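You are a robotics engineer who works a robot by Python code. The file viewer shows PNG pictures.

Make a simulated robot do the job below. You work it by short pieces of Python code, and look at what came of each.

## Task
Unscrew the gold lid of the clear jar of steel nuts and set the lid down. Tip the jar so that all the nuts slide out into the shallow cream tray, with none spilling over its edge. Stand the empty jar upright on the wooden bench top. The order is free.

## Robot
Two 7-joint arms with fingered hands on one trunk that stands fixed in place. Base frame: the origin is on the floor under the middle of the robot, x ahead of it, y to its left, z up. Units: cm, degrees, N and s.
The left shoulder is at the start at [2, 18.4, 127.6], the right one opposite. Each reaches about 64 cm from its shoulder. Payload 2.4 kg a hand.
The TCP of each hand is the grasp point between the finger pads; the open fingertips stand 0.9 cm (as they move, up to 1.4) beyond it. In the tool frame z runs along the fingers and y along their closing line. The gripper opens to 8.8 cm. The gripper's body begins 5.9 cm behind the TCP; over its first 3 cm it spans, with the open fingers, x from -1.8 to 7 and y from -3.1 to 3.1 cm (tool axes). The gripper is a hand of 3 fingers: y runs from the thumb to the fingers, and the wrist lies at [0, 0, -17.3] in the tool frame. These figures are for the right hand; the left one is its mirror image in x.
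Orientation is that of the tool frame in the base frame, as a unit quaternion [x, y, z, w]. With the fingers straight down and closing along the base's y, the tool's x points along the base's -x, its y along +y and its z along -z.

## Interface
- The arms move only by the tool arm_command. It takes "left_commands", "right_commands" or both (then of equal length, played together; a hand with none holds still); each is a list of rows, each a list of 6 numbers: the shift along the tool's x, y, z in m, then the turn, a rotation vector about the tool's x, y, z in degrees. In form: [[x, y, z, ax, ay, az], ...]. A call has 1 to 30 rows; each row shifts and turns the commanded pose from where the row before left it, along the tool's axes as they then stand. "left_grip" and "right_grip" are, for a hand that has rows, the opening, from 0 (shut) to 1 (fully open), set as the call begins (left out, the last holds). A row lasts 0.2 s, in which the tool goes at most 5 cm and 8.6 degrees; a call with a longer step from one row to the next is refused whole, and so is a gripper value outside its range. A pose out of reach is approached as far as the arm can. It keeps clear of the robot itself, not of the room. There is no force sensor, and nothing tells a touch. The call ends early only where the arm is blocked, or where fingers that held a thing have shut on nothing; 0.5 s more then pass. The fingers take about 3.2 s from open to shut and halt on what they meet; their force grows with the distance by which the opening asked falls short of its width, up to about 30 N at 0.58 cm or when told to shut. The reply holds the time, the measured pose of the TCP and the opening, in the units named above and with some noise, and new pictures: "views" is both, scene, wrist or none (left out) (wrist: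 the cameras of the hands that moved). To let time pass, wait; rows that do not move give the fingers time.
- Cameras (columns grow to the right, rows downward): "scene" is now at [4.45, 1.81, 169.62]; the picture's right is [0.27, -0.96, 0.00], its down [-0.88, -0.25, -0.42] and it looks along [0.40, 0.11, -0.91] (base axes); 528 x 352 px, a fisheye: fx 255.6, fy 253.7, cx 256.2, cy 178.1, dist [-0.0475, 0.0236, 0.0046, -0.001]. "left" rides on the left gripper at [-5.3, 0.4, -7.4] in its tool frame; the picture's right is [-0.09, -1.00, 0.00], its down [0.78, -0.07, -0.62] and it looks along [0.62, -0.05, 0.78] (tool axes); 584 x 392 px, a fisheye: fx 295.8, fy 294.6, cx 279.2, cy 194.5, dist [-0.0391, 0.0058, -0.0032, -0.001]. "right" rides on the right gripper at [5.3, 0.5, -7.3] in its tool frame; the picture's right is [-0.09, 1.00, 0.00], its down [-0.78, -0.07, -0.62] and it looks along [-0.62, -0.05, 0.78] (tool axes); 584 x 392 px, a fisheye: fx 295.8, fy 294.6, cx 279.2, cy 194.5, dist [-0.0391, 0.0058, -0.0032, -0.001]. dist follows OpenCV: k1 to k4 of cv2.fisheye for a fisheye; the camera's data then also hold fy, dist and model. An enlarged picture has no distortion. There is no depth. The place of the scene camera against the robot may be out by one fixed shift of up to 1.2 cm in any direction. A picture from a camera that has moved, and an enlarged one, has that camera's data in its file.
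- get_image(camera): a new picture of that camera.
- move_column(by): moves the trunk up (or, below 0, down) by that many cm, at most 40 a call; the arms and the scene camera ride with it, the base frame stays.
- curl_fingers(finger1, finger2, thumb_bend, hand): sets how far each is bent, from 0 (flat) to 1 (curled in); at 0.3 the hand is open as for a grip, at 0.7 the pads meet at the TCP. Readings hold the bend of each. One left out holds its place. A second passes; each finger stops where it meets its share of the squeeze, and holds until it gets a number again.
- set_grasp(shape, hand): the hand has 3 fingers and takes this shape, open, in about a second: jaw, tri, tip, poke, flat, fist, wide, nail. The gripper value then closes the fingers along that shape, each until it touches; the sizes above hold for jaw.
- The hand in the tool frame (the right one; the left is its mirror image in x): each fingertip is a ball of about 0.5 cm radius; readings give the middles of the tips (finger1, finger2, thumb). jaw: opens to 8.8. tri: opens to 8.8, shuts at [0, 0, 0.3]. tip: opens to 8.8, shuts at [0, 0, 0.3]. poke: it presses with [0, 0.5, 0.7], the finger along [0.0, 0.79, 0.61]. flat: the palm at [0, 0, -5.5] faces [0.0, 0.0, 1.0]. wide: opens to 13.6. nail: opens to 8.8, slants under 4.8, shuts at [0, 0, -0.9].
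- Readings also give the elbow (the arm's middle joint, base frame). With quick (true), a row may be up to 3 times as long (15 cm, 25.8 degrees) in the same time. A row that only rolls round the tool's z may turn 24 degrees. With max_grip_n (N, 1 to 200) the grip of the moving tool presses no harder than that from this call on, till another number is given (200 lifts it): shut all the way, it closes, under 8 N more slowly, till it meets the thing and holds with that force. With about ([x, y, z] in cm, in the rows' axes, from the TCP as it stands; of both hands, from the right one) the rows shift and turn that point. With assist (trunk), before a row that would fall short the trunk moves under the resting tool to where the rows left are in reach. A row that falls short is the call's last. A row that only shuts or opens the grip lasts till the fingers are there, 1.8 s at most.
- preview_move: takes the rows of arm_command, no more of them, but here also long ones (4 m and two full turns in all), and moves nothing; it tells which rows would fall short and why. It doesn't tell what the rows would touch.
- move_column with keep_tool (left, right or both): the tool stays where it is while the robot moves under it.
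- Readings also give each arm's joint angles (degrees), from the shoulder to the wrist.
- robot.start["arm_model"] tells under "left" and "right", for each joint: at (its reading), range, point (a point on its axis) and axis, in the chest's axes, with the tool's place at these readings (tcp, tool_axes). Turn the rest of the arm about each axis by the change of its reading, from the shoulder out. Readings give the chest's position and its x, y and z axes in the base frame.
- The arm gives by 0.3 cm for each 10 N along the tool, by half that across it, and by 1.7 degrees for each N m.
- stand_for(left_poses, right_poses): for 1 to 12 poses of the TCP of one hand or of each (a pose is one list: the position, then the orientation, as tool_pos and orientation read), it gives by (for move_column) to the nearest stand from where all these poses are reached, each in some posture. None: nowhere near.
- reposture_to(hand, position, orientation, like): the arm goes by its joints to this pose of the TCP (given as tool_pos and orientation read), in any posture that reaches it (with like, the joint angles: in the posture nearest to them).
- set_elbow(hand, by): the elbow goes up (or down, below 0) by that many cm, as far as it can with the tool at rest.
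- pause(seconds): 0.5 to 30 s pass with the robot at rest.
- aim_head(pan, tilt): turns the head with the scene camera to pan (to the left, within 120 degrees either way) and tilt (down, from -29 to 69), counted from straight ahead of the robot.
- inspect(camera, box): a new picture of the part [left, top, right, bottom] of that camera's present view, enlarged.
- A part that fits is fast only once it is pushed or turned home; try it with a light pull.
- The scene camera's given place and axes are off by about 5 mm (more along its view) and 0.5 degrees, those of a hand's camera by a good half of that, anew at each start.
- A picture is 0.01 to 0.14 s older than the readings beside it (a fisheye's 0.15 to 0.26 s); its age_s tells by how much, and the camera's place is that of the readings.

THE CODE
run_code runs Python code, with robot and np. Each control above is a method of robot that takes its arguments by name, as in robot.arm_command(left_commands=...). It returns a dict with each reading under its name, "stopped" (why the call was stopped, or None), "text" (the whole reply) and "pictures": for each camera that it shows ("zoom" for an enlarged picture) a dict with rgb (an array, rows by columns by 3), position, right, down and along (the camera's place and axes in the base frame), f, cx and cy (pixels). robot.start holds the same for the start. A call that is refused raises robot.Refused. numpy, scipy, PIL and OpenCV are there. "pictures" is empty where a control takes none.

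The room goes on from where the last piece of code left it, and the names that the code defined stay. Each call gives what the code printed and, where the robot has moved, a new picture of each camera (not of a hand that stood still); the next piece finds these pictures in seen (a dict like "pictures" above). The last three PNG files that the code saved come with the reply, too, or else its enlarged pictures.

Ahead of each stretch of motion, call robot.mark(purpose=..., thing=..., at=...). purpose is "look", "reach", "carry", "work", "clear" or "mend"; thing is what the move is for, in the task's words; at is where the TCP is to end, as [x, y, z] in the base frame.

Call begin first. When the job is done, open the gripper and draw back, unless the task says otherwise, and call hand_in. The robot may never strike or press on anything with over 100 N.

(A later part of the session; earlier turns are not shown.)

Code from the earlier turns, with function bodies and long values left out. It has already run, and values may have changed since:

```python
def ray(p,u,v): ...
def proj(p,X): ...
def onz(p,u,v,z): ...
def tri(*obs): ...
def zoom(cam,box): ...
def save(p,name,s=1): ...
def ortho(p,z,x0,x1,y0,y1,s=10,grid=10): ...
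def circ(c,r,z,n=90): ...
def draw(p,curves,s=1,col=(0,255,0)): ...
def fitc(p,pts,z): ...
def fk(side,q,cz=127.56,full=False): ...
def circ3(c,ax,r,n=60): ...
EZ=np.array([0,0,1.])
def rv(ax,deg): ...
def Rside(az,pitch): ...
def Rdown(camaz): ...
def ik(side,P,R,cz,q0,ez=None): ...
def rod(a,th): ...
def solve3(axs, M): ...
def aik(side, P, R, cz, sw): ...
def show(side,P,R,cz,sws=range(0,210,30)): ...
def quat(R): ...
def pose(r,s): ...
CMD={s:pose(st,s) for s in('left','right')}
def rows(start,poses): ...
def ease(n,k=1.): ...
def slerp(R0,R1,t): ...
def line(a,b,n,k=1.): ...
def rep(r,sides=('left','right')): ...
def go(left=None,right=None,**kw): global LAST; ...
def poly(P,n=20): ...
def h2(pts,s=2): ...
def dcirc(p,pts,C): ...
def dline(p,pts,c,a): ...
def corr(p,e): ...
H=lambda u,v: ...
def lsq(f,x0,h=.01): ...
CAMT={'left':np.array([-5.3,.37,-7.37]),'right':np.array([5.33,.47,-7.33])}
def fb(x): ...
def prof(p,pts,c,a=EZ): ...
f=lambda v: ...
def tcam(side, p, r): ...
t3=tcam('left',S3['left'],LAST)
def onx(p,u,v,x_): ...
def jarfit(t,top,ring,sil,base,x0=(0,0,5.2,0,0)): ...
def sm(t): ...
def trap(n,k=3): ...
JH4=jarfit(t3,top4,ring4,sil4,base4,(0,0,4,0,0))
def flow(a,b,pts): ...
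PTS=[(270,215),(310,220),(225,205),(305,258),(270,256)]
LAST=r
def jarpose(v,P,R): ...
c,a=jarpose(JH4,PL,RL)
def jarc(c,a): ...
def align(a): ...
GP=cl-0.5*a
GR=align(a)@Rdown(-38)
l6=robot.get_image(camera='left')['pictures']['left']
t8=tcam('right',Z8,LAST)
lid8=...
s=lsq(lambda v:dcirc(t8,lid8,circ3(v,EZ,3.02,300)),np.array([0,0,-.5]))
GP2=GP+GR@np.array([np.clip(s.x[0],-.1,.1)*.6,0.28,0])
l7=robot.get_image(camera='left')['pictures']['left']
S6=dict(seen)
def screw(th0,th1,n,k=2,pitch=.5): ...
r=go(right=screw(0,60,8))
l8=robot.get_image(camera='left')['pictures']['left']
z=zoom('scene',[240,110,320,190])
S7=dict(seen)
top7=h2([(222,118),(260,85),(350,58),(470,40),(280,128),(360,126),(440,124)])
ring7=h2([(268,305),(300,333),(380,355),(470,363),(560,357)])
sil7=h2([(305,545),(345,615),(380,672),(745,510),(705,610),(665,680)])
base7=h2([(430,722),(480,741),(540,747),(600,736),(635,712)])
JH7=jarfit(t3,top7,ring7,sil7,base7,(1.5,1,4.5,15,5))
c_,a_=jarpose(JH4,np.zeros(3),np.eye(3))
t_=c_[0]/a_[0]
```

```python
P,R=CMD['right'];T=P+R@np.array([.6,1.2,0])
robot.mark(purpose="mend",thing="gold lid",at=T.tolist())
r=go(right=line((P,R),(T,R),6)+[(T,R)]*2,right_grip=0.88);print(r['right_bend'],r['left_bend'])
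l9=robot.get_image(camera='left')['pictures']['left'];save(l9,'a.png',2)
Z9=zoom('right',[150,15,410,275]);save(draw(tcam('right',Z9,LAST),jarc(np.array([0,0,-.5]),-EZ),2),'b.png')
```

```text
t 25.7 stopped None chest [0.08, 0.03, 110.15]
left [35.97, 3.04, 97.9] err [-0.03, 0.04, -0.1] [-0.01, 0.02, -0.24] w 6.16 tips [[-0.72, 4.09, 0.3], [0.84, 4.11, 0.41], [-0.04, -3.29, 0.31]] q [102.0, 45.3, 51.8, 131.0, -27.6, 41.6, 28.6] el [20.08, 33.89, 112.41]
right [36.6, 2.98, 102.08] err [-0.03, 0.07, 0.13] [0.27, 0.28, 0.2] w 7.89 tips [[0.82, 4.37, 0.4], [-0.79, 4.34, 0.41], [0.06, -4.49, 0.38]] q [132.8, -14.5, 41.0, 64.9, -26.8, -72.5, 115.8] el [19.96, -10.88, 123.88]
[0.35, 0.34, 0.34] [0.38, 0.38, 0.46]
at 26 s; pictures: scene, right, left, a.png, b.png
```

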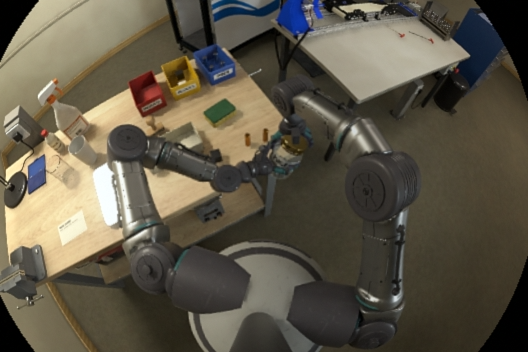

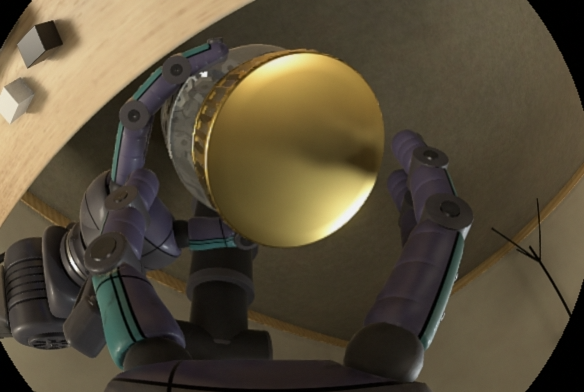

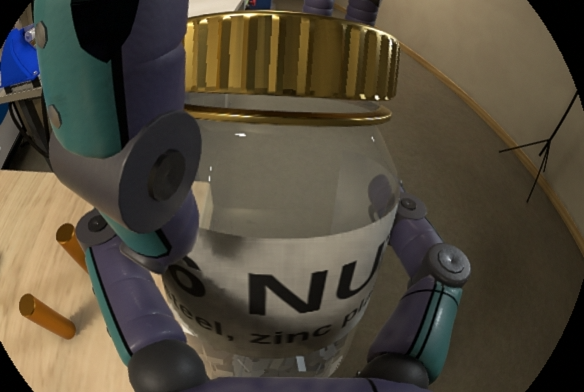

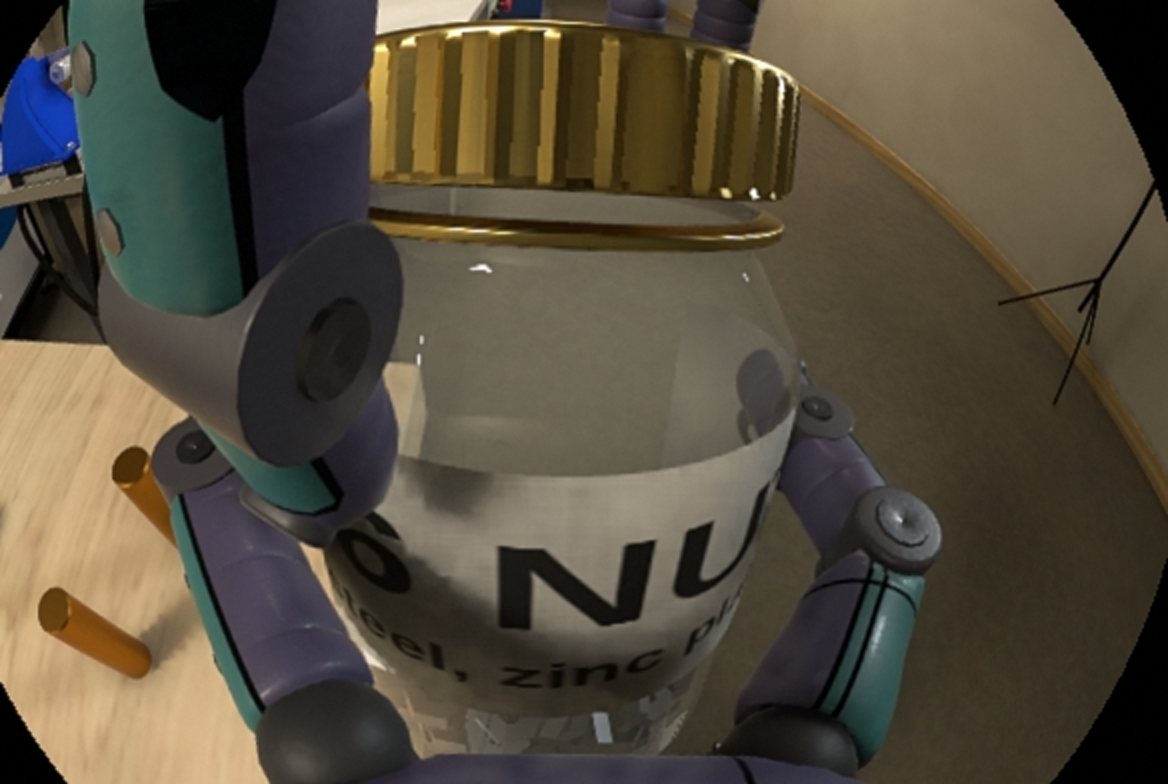

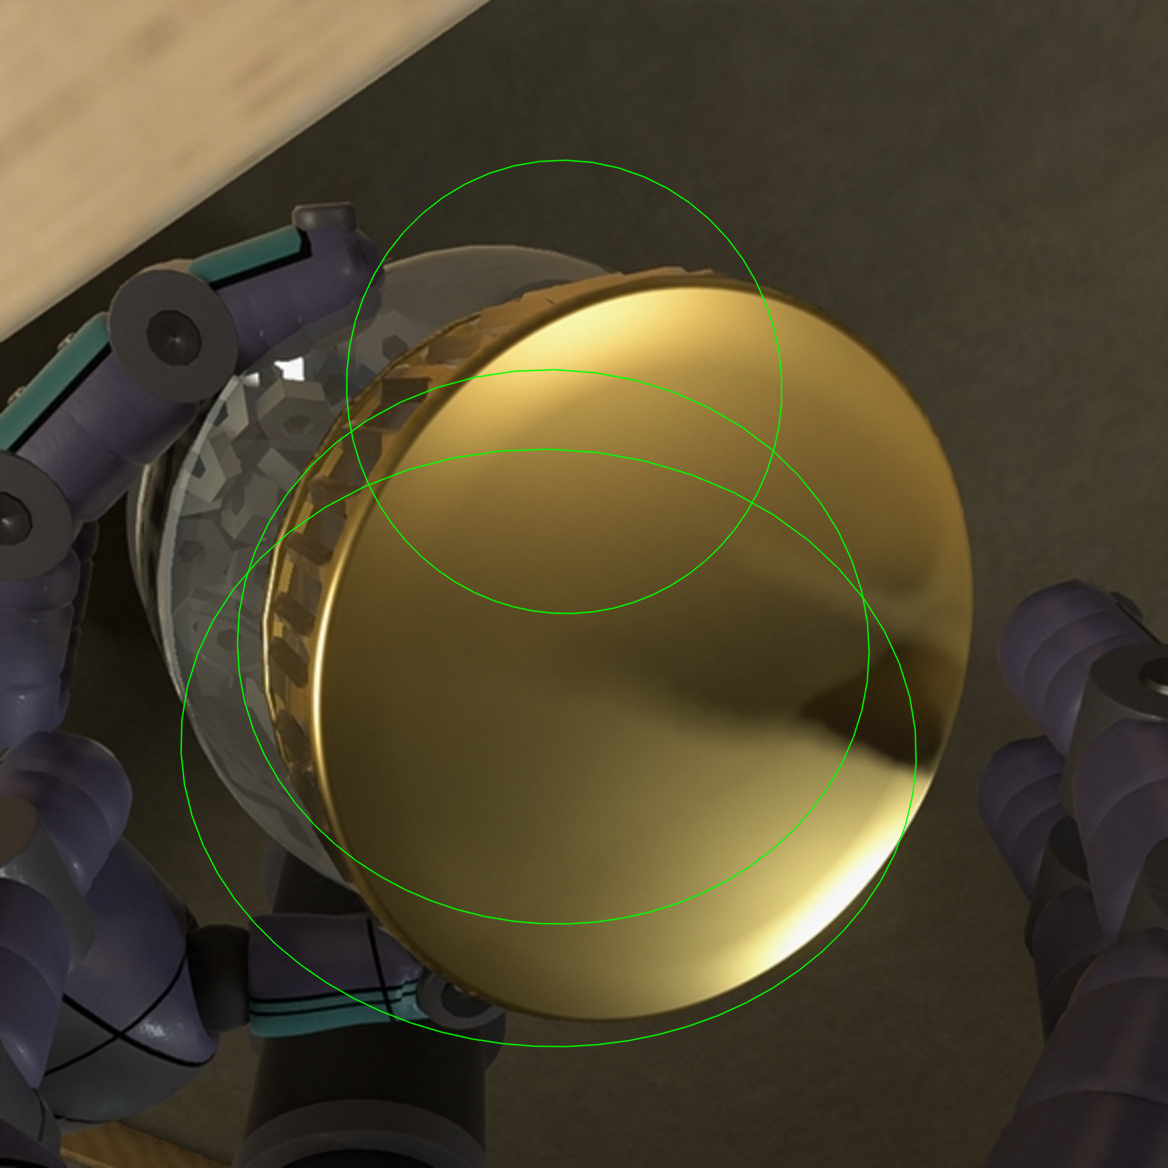

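```python
S8=dict(seen)
def tp(side,p,r):
    P,R=pose(r,side);return (P+p['position']-R@CAMT[side])/2,R
lid9=h2([(317,700),(335,570),(400,445),(490,355),(590,298),(690,283),(800,308),(900,385),(958,500),(972,600),(945,755),(870,880),(750,982),(610,1019),(490,1000),(400,930),(340,825)])
top9=h2([(385,38),(450,26),(550,24),(650,35),(730,54),(785,76)])
bot9=h2([(380,181),(450,186),(550,190),(650,195),(720,198),(775,200)])
ring9=h2([(420,233),(500,237),(600,240),(700,239),(760,235)])
sil9=h2([(335,615),(380,695),(795,420),(770,520),(735,615),(690,720)])
t9=tcam('right',Z9,LAST);PL,RL=tp('left',l9,LAST);PR,RR=tp('right',Z9,LAST)
def f(v):
    c,a=jarpose(v,np.zeros(3),np.eye(3));cr=RR.T@(PL+RL@c-PR)+v[7:10];ar=RR.T@RL@a
    return np.r_[dcirc(t3,top9,circ3(c,a,3.0,300)),dcirc(t3,bot9,circ3(c-v[5]*a,a,3.08,300)),dcirc(t3,ring9,circ3(c-v[6]*a,a,3.02,300)),(dline(t3,sil9,c,a)-3.58)*20,dcirc(t9,lid9,circ3(cr,ar,3.02,300))/2,v[7:10]/.15]
s=lsq(f,np.array([1.5,.5,4.4,25,2,1.4,1.8,0,0,0]));print(s.x,np.abs(s.fun).max());JH9=s.x[:5]
c_,a_=jarpose(JH9,np.zeros(3),np.eye(3));t_=c_[0]/a_[0];print('axis at x=0',c_-a_*t_,'h',11.1-t_,'a',a_)
cr=RR.T@(PL+RL@c_-PR)+s.x[7:10];ar=RR.T@RL@a_;print('in right',cr,ar)
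save(draw(tcam('left',l9,LAST),jarc(c_,a_),2),'a.png');save(draw(t9,jarc(cr,ar),2),'b.png')
z=zoom('scene',[240,110,320,190]);save(z,'c.png',2)
```

```text
[ 1.73  0.54  4.18 26.17  2.42  1.39  1.81 -0.08  0.08 -0.04] 3.80597371483967
axis at x=0 [ 0.    0.36 -0.17] h 6.537787851530273 a [-0.98  0.04  0.22]
in right [ 0.73  1.2  -0.  ] [ 0.21  0.44 -0.87]
at 26 s; pictures: a.png, b.png, c.png
```

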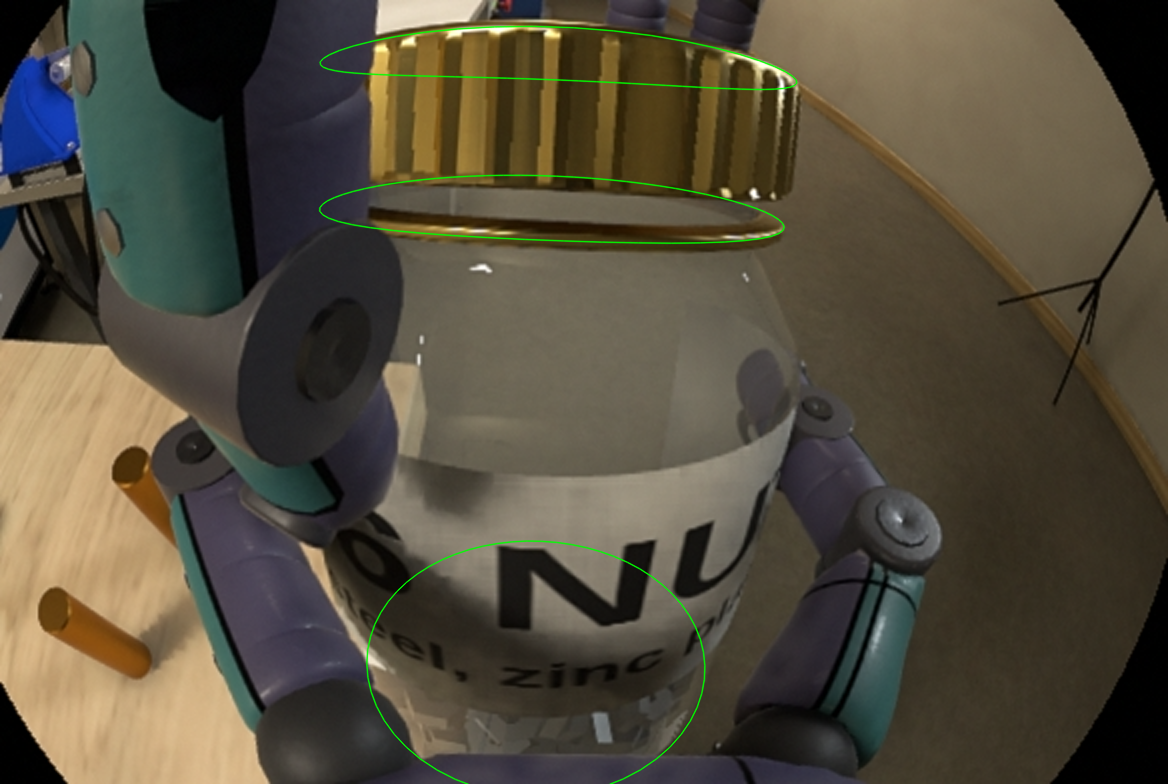

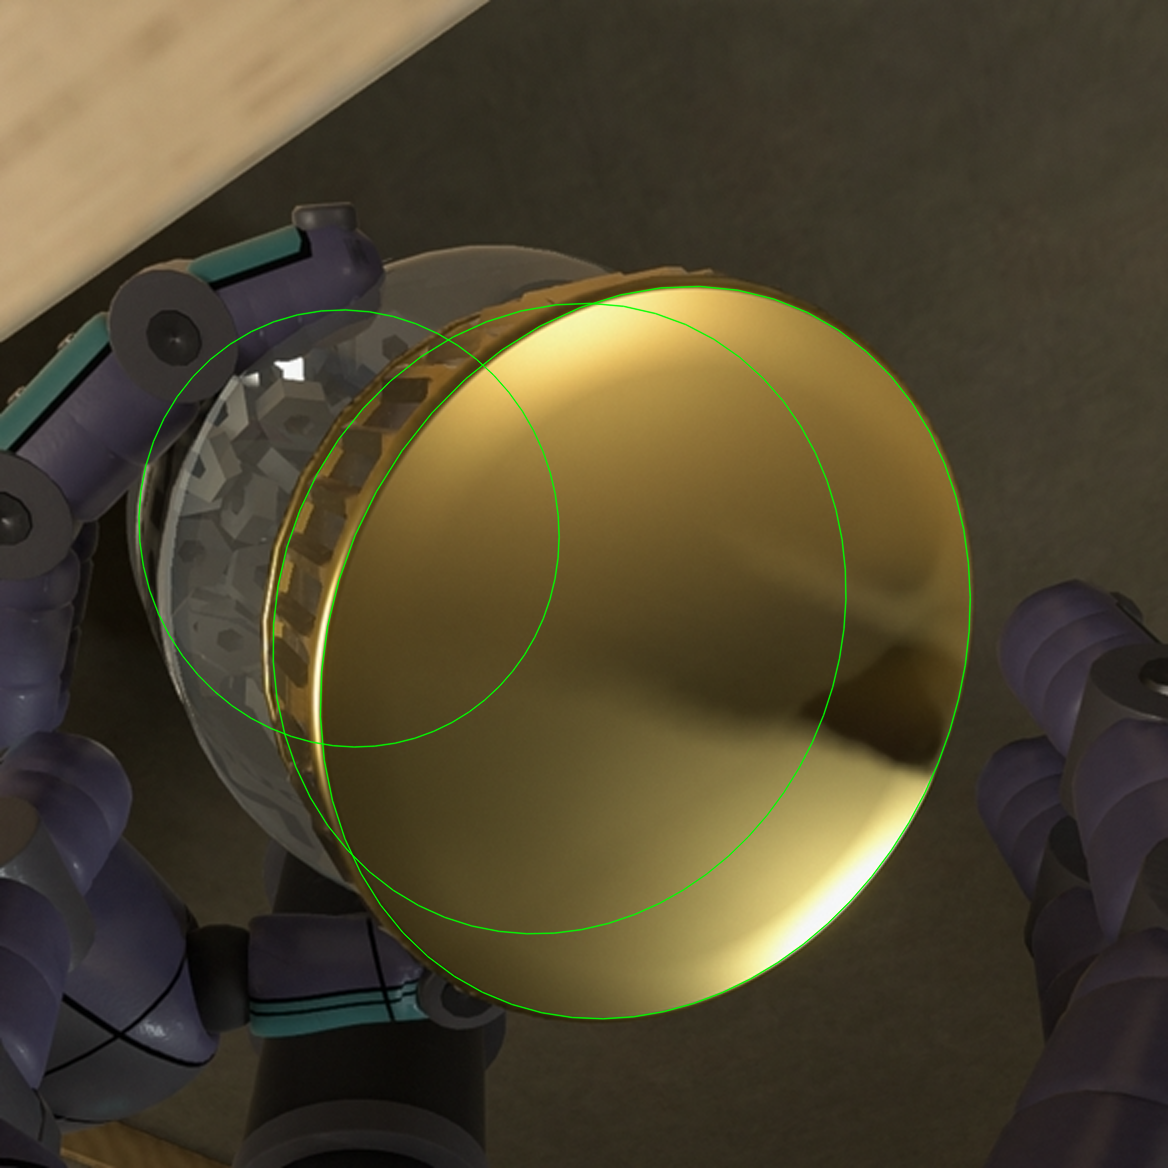

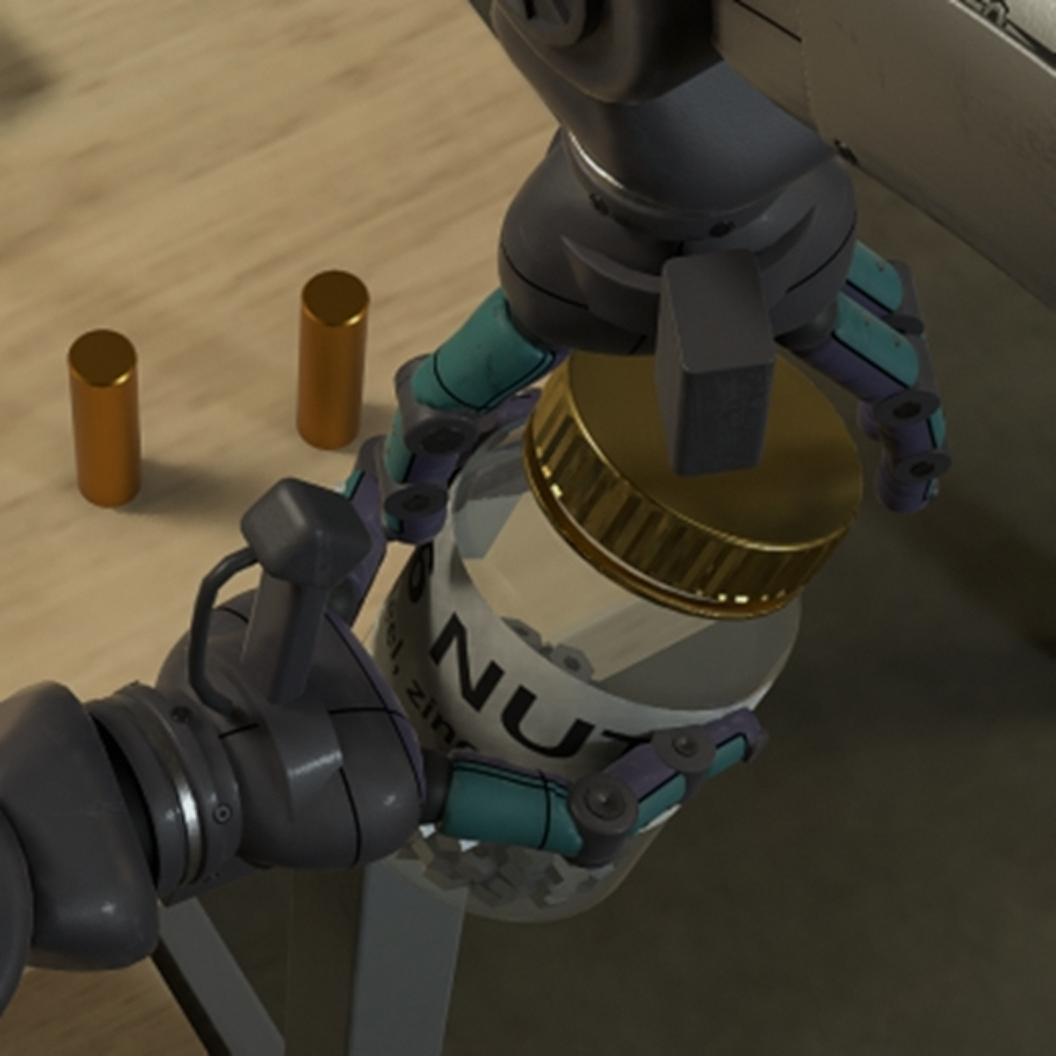

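```python
PLc,RLc=CMD['left'];PRc,RRc=CMD['right']
aw=RLc@a_;cw=PLc+RLc@c_
RL2=align(aw).T@RLc;RR2=Rdown(22)
cr_w=PRc+RRc@cr                 # lid top as the right hand sees it
tgt=np.array([-.12,0,-.5])
# the lid goes to the right hand, whose TCP stays
dlid=(PRc+RR2@tgt)-cr_w
n=10;L=[];Rr=[]
for i in range(1,n+1):
    t=sm(i/n);R=slerp(RLc,RL2,t);k=sm(i/7)
    L.append((cw+dlid*[k,k,t]-R@c_,R));Rr.append((PRc,slerp(RRc,RR2,t)))
print(L[-1][0],dlid)
pv=robot.preview_move(left_commands=rows(CMD['left'],L),right_commands=rows(CMD['right'],Rr));print(pv['text'])
if 'every row is in reach' in pv:
    robot.mark(purpose="mend",thing="clear jar of steel nuts",at=L[-1][0].tolist())
    r=go(left=L,right=Rr)
l10=robot.get_image(camera='left')['pictures']['left'];save(draw(tcam('left',l10,LAST),jarc(c_,a_),2),'a.png')
Z10=zoom('right',[150,15,410,275]);save(draw(tcam('right',Z10,LAST),jarc(tgt,-EZ),2),'b.png')
```

```text
[36.23  2.58 98.03] [-1.23  0.79  0.39]
every row is in reach
left fingertips at the last pose, as now bent (base frame): [[39.2, 5.3, 98.9], [39.4, 5.1, 97.4], [34.1, -0.1, 97.9]]
right fingertips at the last pose, as now bent (base frame): [[38.9, -0.9, 101.6], [37.4, -1.5, 101.6], [34.8, 7.1, 101.7]]
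t 28.4 stopped None chest [0.08, 0.03, 110.15]
left [36.29, 2.39, 97.8] err [0.06, -0.19, -0.23] [0.09, 0.21, 0.04] w 6.16 tips [[-0.72, 4.09, 0.3], [0.84, 4.11, 0.41], [-0.04, -3.29, 0.31]] q [80.4, 43.1, 58.9, 119.8, -67.4, 56.2, 43.8] el [20.35, 33.15, 105.57]
right [36.61, 2.98, 102.11] err [-0.02, 0.07, 0.16] [-0.07, 0.34, 0.1] w 7.82 tips [[0.82, 4.37, 0.4], [-0.79, 4.34, 0.41], [0.06, -4.49, 0.38]] q [131.7, -11.7, 42.1, 65.4, -25.2, -71.5, 114.0] el [20.53, -12.08, 123.82]
at 29 s; pictures: scene, right, left, a.png, b.png
```

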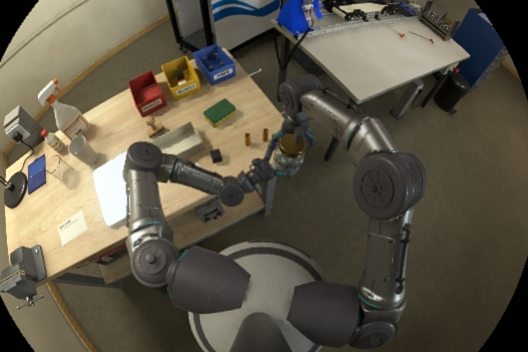

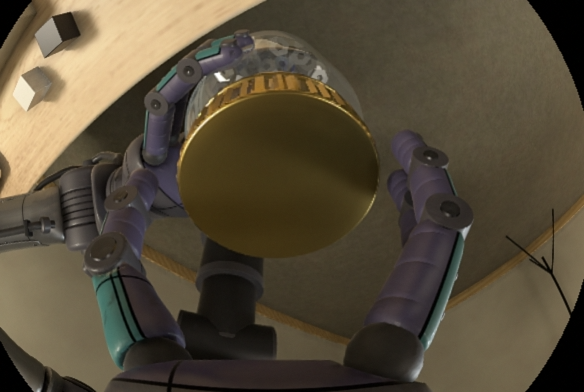

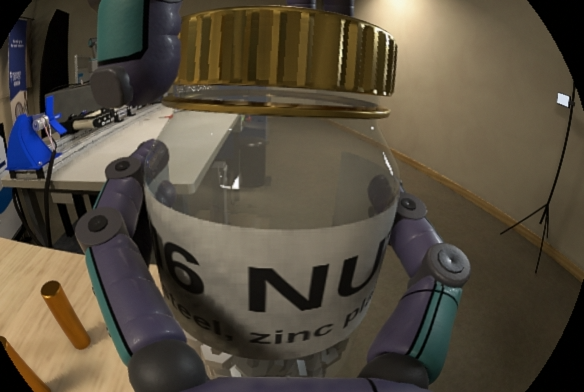

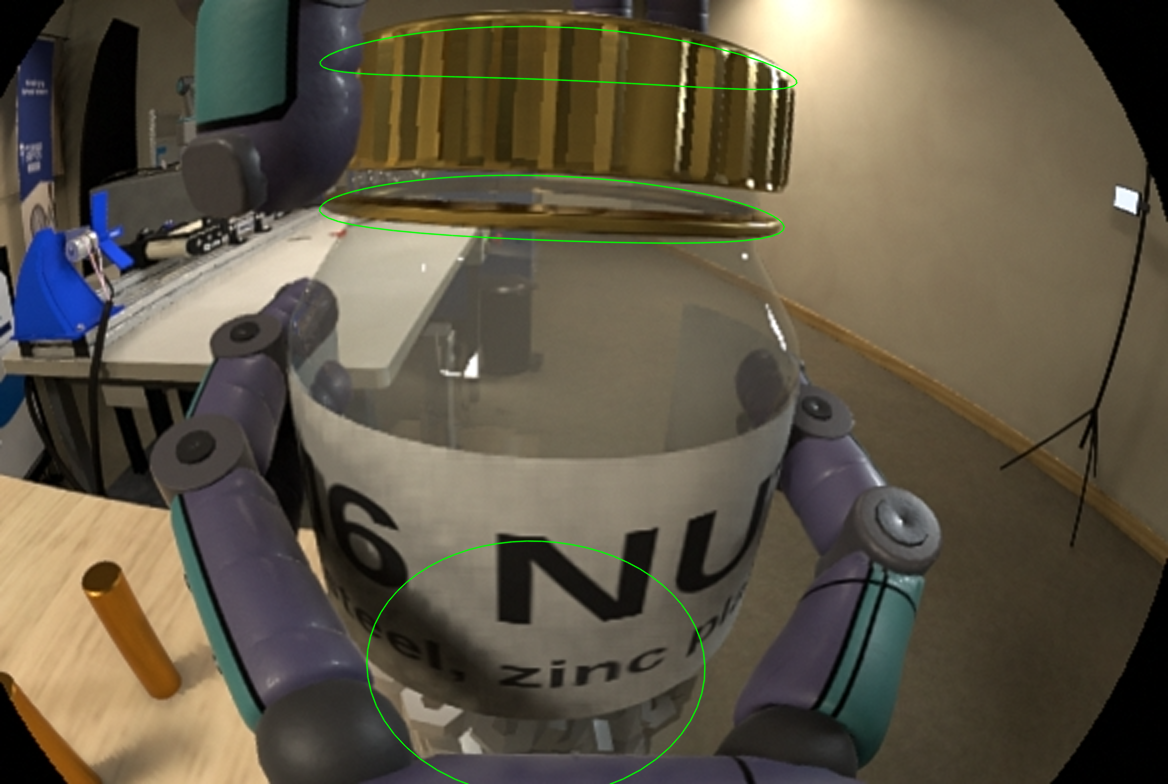

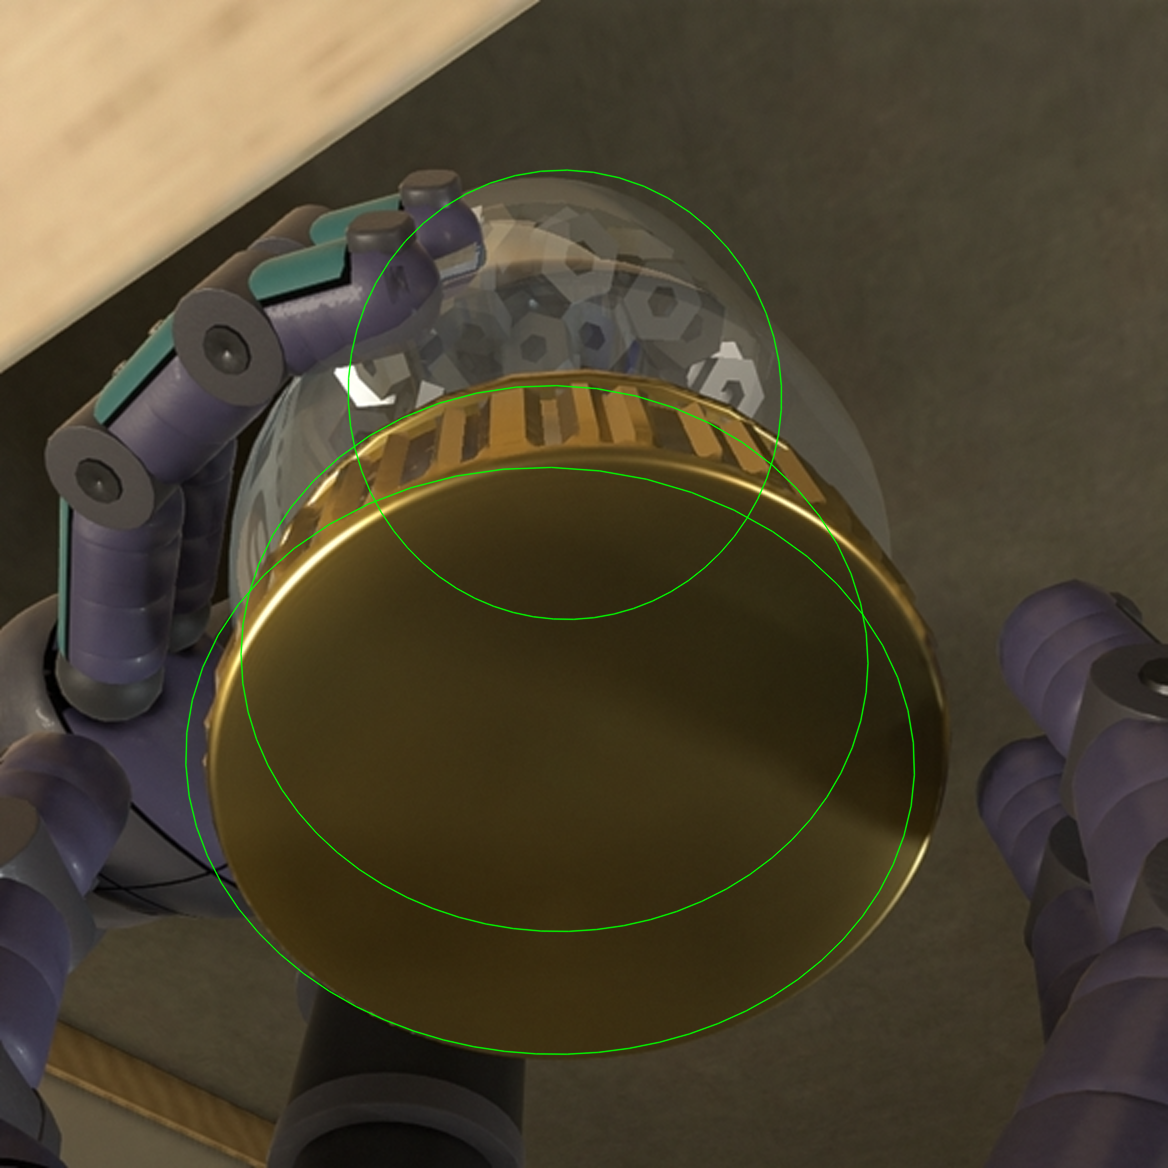

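```python
P,R=CMD['right'];T=P+R@np.array([.05,.22,0])
robot.mark(purpose="mend",thing="gold lid",at=T.tolist())
r=go(right=[(T,R)]*14,right_grip=0,views='wrist');print(r['right_bend']);ra=r['pictures']['right']
r=go(right=[(T,R)]*4,views='wrist');print(r['right_bend']);rb=r['pictures']['right']
print(flow(ra,rb,[(410,153),(150,197),(443,207),(103,252),(275,85)]))
l11=robot.get_image(camera='left')['pictures']['left'];save(draw(tcam('left',l11,LAST),jarc(c_,a_),2),'a.png')
Z11=zoom('right',[130,15,430,275]);save(draw(tcam('right',Z11,LAST),jarc(tgt,-EZ),2),'b.png')
```

```text
t 31.8 stopped None chest [0.08, 0.03, 110.15]
left [36.28, 2.37, 97.81] err [0.05, -0.21, -0.22] [-0.19, 0.25, 0.15] w 6.02 tips [[-0.9, 4.24, 0.16], [0.78, 4.08, 0.18], [-0.04, -3.29, 0.31]] q [80.4, 43.0, 58.9, 119.8, -67.3, 56.3, 43.5] el [20.35, 33.15, 105.57]
right [36.59, 2.73, 101.95] err [-0.17, 0.0, -0.0] [-0.07, 0.34, 0.21] w 5.02 tips [[0.8, 3.13, 0.32], [-0.83, 3.09, 0.28], [-0.04, -3.3, 0.27]] q [131.6, -11.4, 41.9, 65.4, -25.2, -71.4, 113.9] el [20.7, -11.85, 124.15]
[0.47, 0.46, 0.48]
t 32.6 stopped None chest [0.08, 0.03, 110.15]
left [36.28, 2.38, 97.81] err [0.05, -0.2, -0.22] [-0.19, 0.25, 0.15] w 6.02 tips [[-0.9, 4.24, 0.16], [0.78, 4.08, 0.18], [-0.04, -3.29, 0.31]] q [80.4, 43.0, 58.9, 119.8, -67.3, 56.3, 43.5] el [20.35, 33.15, 105.57]
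right [36.59, 2.73, 101.95] err [-0.17, 0.0, -0.0] [-0.07, 0.34, 0.21] w 5.02 tips [[0.8, 3.13, 0.32], [-0.83, 3.09, 0.28], [-0.04, -3.3, 0.27]] q [131.6, -11.4, 41.9, 65.4, -25.2, -71.4, 113.9] el [20.7, -11.85, 124.15]
[0.47, 0.46, 0.48]
[[-0.08 -0.02]
 [-0.   -0.02]
 [ 0.01  0.03]
 [ 0.01 -0.  ]
 [ 0.01 -0.01]]
at 33 s; pictures: scene, right, a.png, b.png
```

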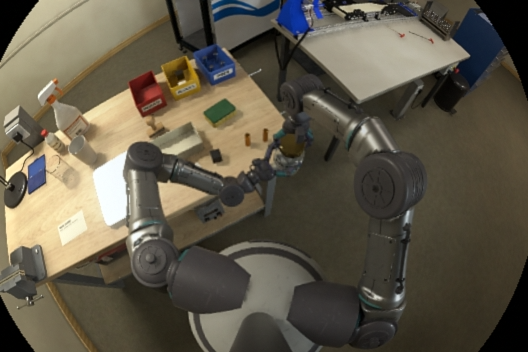

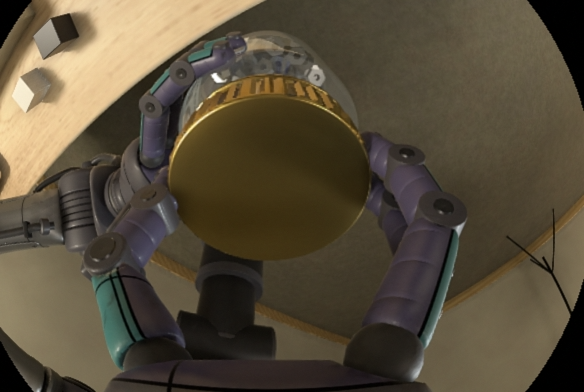

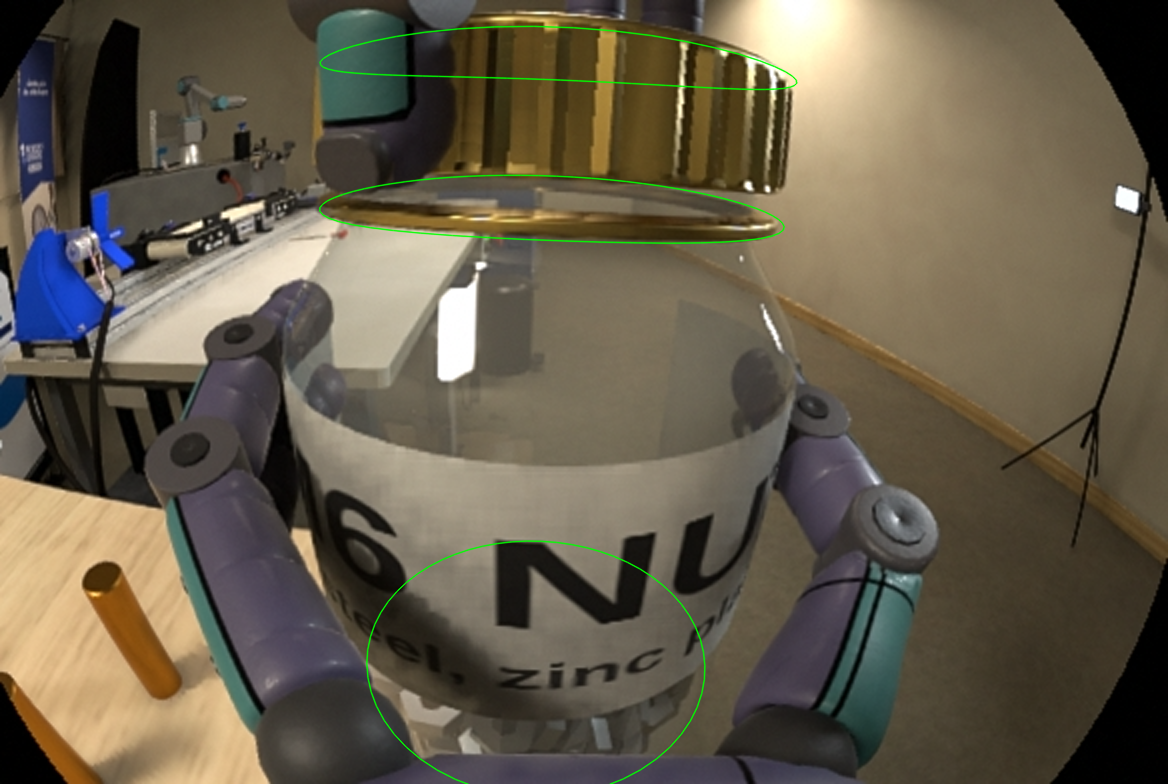

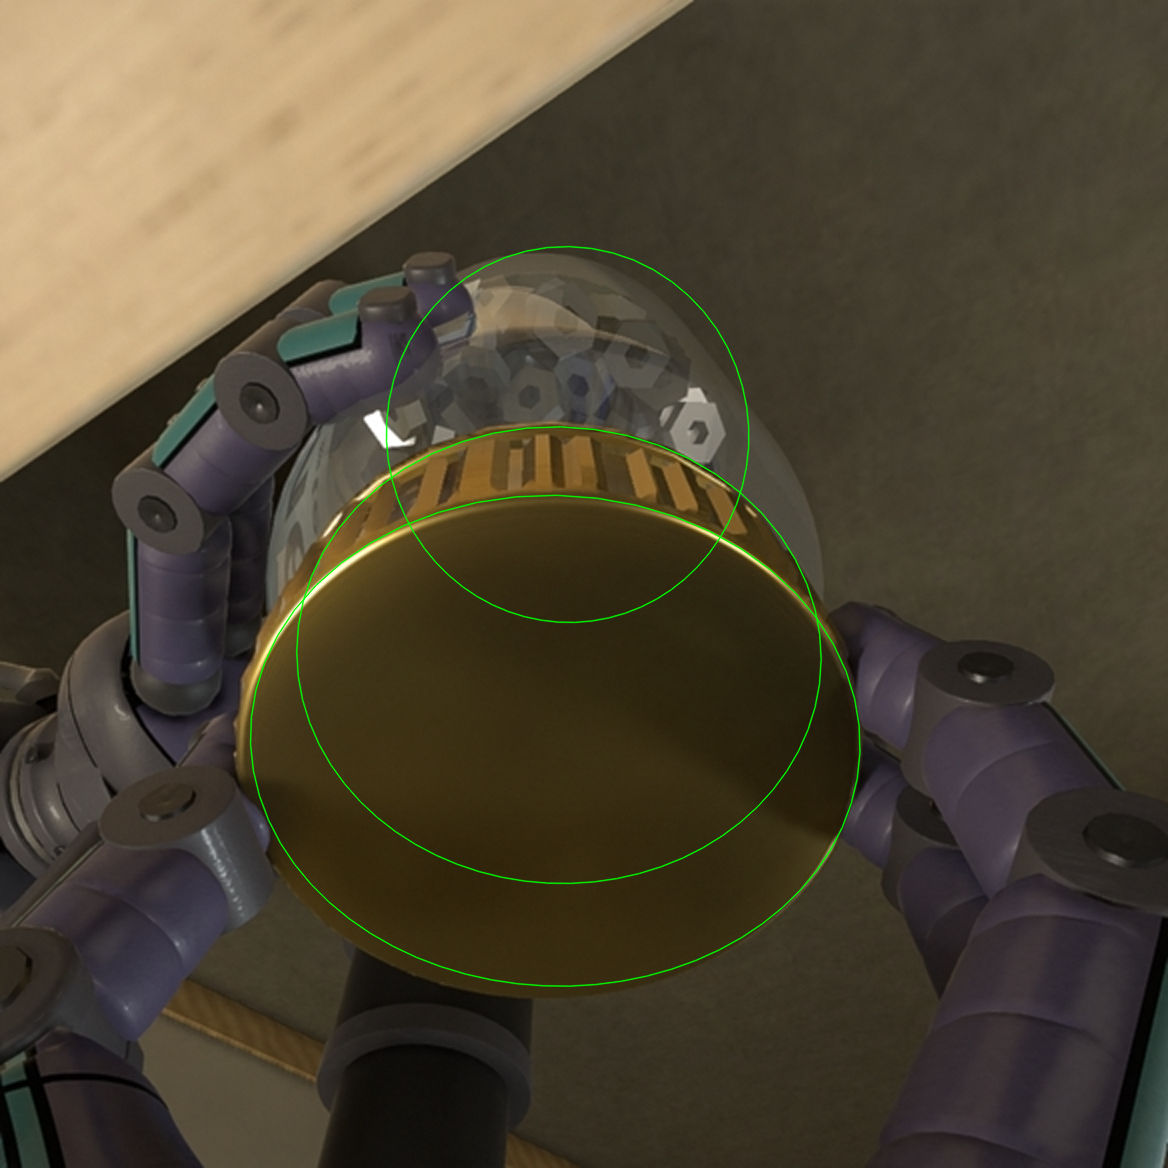

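```python
P,R=CMD['right'];T=P+[0,0,.5]
r=go(right=line((P,R),(T,R),3),views='wrist');rc=r['pictures']['right']
rc=robot.get_image(camera='right')['pictures']['right'];l12=robot.get_image(camera='left')['pictures']['left']
print('lid in right',flow(rb,rc,[(275,85),(235,92),(315,95)]).tolist(),'left fingers',flow(rb,rc,[(182,74),(150,107)]).tolist())
print('jar in left',flow(l11,l12,[(285,290),(180,265),(290,335)]).tolist(),'dowel',flow(l11,l12,[(52,290),(82,340)]).tolist())
```

```text
t 33.5 stopped None chest [0.08, 0.03, 110.15]
left [36.36, 2.43, 98.11] err [0.13, -0.15, 0.08] [-0.25, 0.13, 0.29] w 6.02 tips [[-0.9, 4.24, 0.16], [0.76, 4.22, 0.25], [0.04, -3.16, 0.35]] q [80.6, 43.1, 59.0, 120.0, -67.1, 56.3, 43.5] el [20.19, 33.31, 105.66]
right [36.84, 2.82, 102.28] err [0.08, 0.09, -0.17] [0.07, 0.25, 0.21] w 5.03 tips [[0.8, 3.13, 0.32], [-0.83, 3.09, 0.28], [-0.04, -3.3, 0.27]] q [131.7, -11.6, 41.9, 64.5, -25.0, -72.3, 113.6] el [20.61, -12.01, 124.01]
lid in right [[-0.016815185546875, -0.44586944580078125], [0.0541534423828125, -0.6299972534179688], [-0.408172607421875, -0.6808242797851562]] left fingers [[0.8118743896484375, -0.77374267578125], [1.1207275390625, -1.2335586547851562]]
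jar in left [[-0.28460693359375, -1.216705322265625], [-0.68292236328125, -1.329345703125], [-0.283233642578125, -0.834747314453125]] dowel [[0.802520751953125, 2.469268798828125], [0.7490386962890625, 2.029815673828125]]
at 34 s; pictures: scene, right
```

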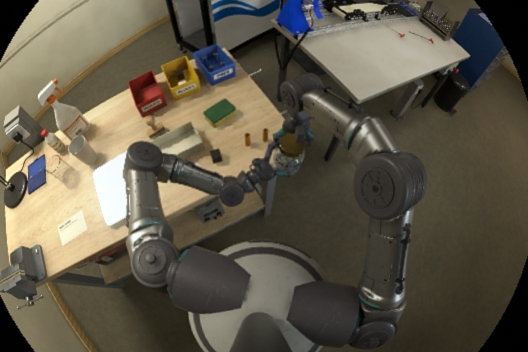

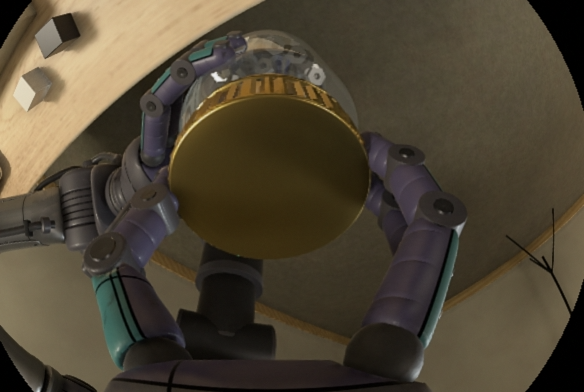

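```python
PLc,RLc=CMD['left'];RN=Rside(-45,2)
cw=PLc+RLc@c_+[0,0,.35]+RN@np.array([0,.1,.1])
PN=cw-[0,0,4.9]+1.3*RN[:,2]
robot.mark(purpose="mend",thing="clear jar of steel nuts",at=PN.tolist())
r=go(left=[(PLc,RLc)],left_grip=1.0)
if r['left_gripper_width']>8.3 and r['right_gripper_width']>4.7:
    r=go(left=line((PLc,RLc),(PN,RN),6))
l13=robot.get_image(camera='left')['pictures']['left'];save(draw(tcam('left',l13,LAST),jarc(RN.T@(cw-PN),RN.T@EZ),2),'a.png')
Z13=zoom('right',[130,15,430,275]);save(draw(tcam('right',Z13,LAST),jarc(tgt,-EZ),2),'b.png')
z=zoom('scene',[240,110,320,190]);save(z,'c.png',2)
```

```text
t 35.0 stopped None chest [0.08, 0.03, 110.15]
left [36.2, 2.55, 97.95] err [-0.03, -0.03, -0.08] [-0.04, 0.26, 0.13] w 8.64 tips [[-0.82, 5.0, 0.34], [0.85, 5.02, 0.31], [-0.04, -5.01, 0.17]] q [80.5, 43.1, 58.9, 119.9, -67.3, 56.1, 43.7] el [20.19, 33.31, 105.66]
right [36.74, 2.67, 102.42] err [-0.02, -0.06, -0.03] [-0.07, 0.34, 0.1] w 5.02 tips [[0.8, 3.13, 0.32], [-0.83, 3.09, 0.28], [-0.04, -3.3, 0.27]] q [131.8, -11.6, 42.0, 64.4, -25.0, -72.5, 113.5] el [20.39, -11.56, 124.2]
t 36.5 stopped None chest [0.01, -0.01, 109.94]
left [37.5, 1.89, 98.02] err [0.07, -0.14, 0.05] [0.0, 0.14, 0.08] w 8.76 tips [[-0.82, 5.0, 0.34], [0.85, 5.02, 0.31], [0.08, -5.03, 0.37]] q [90.7, 43.7, 58.3, 124.2, -43.7, 44.7, 35.3] el [20.73, 33.32, 108.88]
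right [36.74, 2.67, 102.41] err [-0.02, -0.06, -0.04] [-0.07, 0.34, 0.1] w 5.02 tips [[0.8, 3.13, 0.32], [-0.83, 3.09, 0.28], [-0.04, -3.3, 0.27]] q [131.9, -11.6, 42.0, 64.2, -25.0, -72.7, 113.4] el [20.55, -12.0, 123.93]
at 37 s; pictures: scene, left, a.png, b.png, c.png
```

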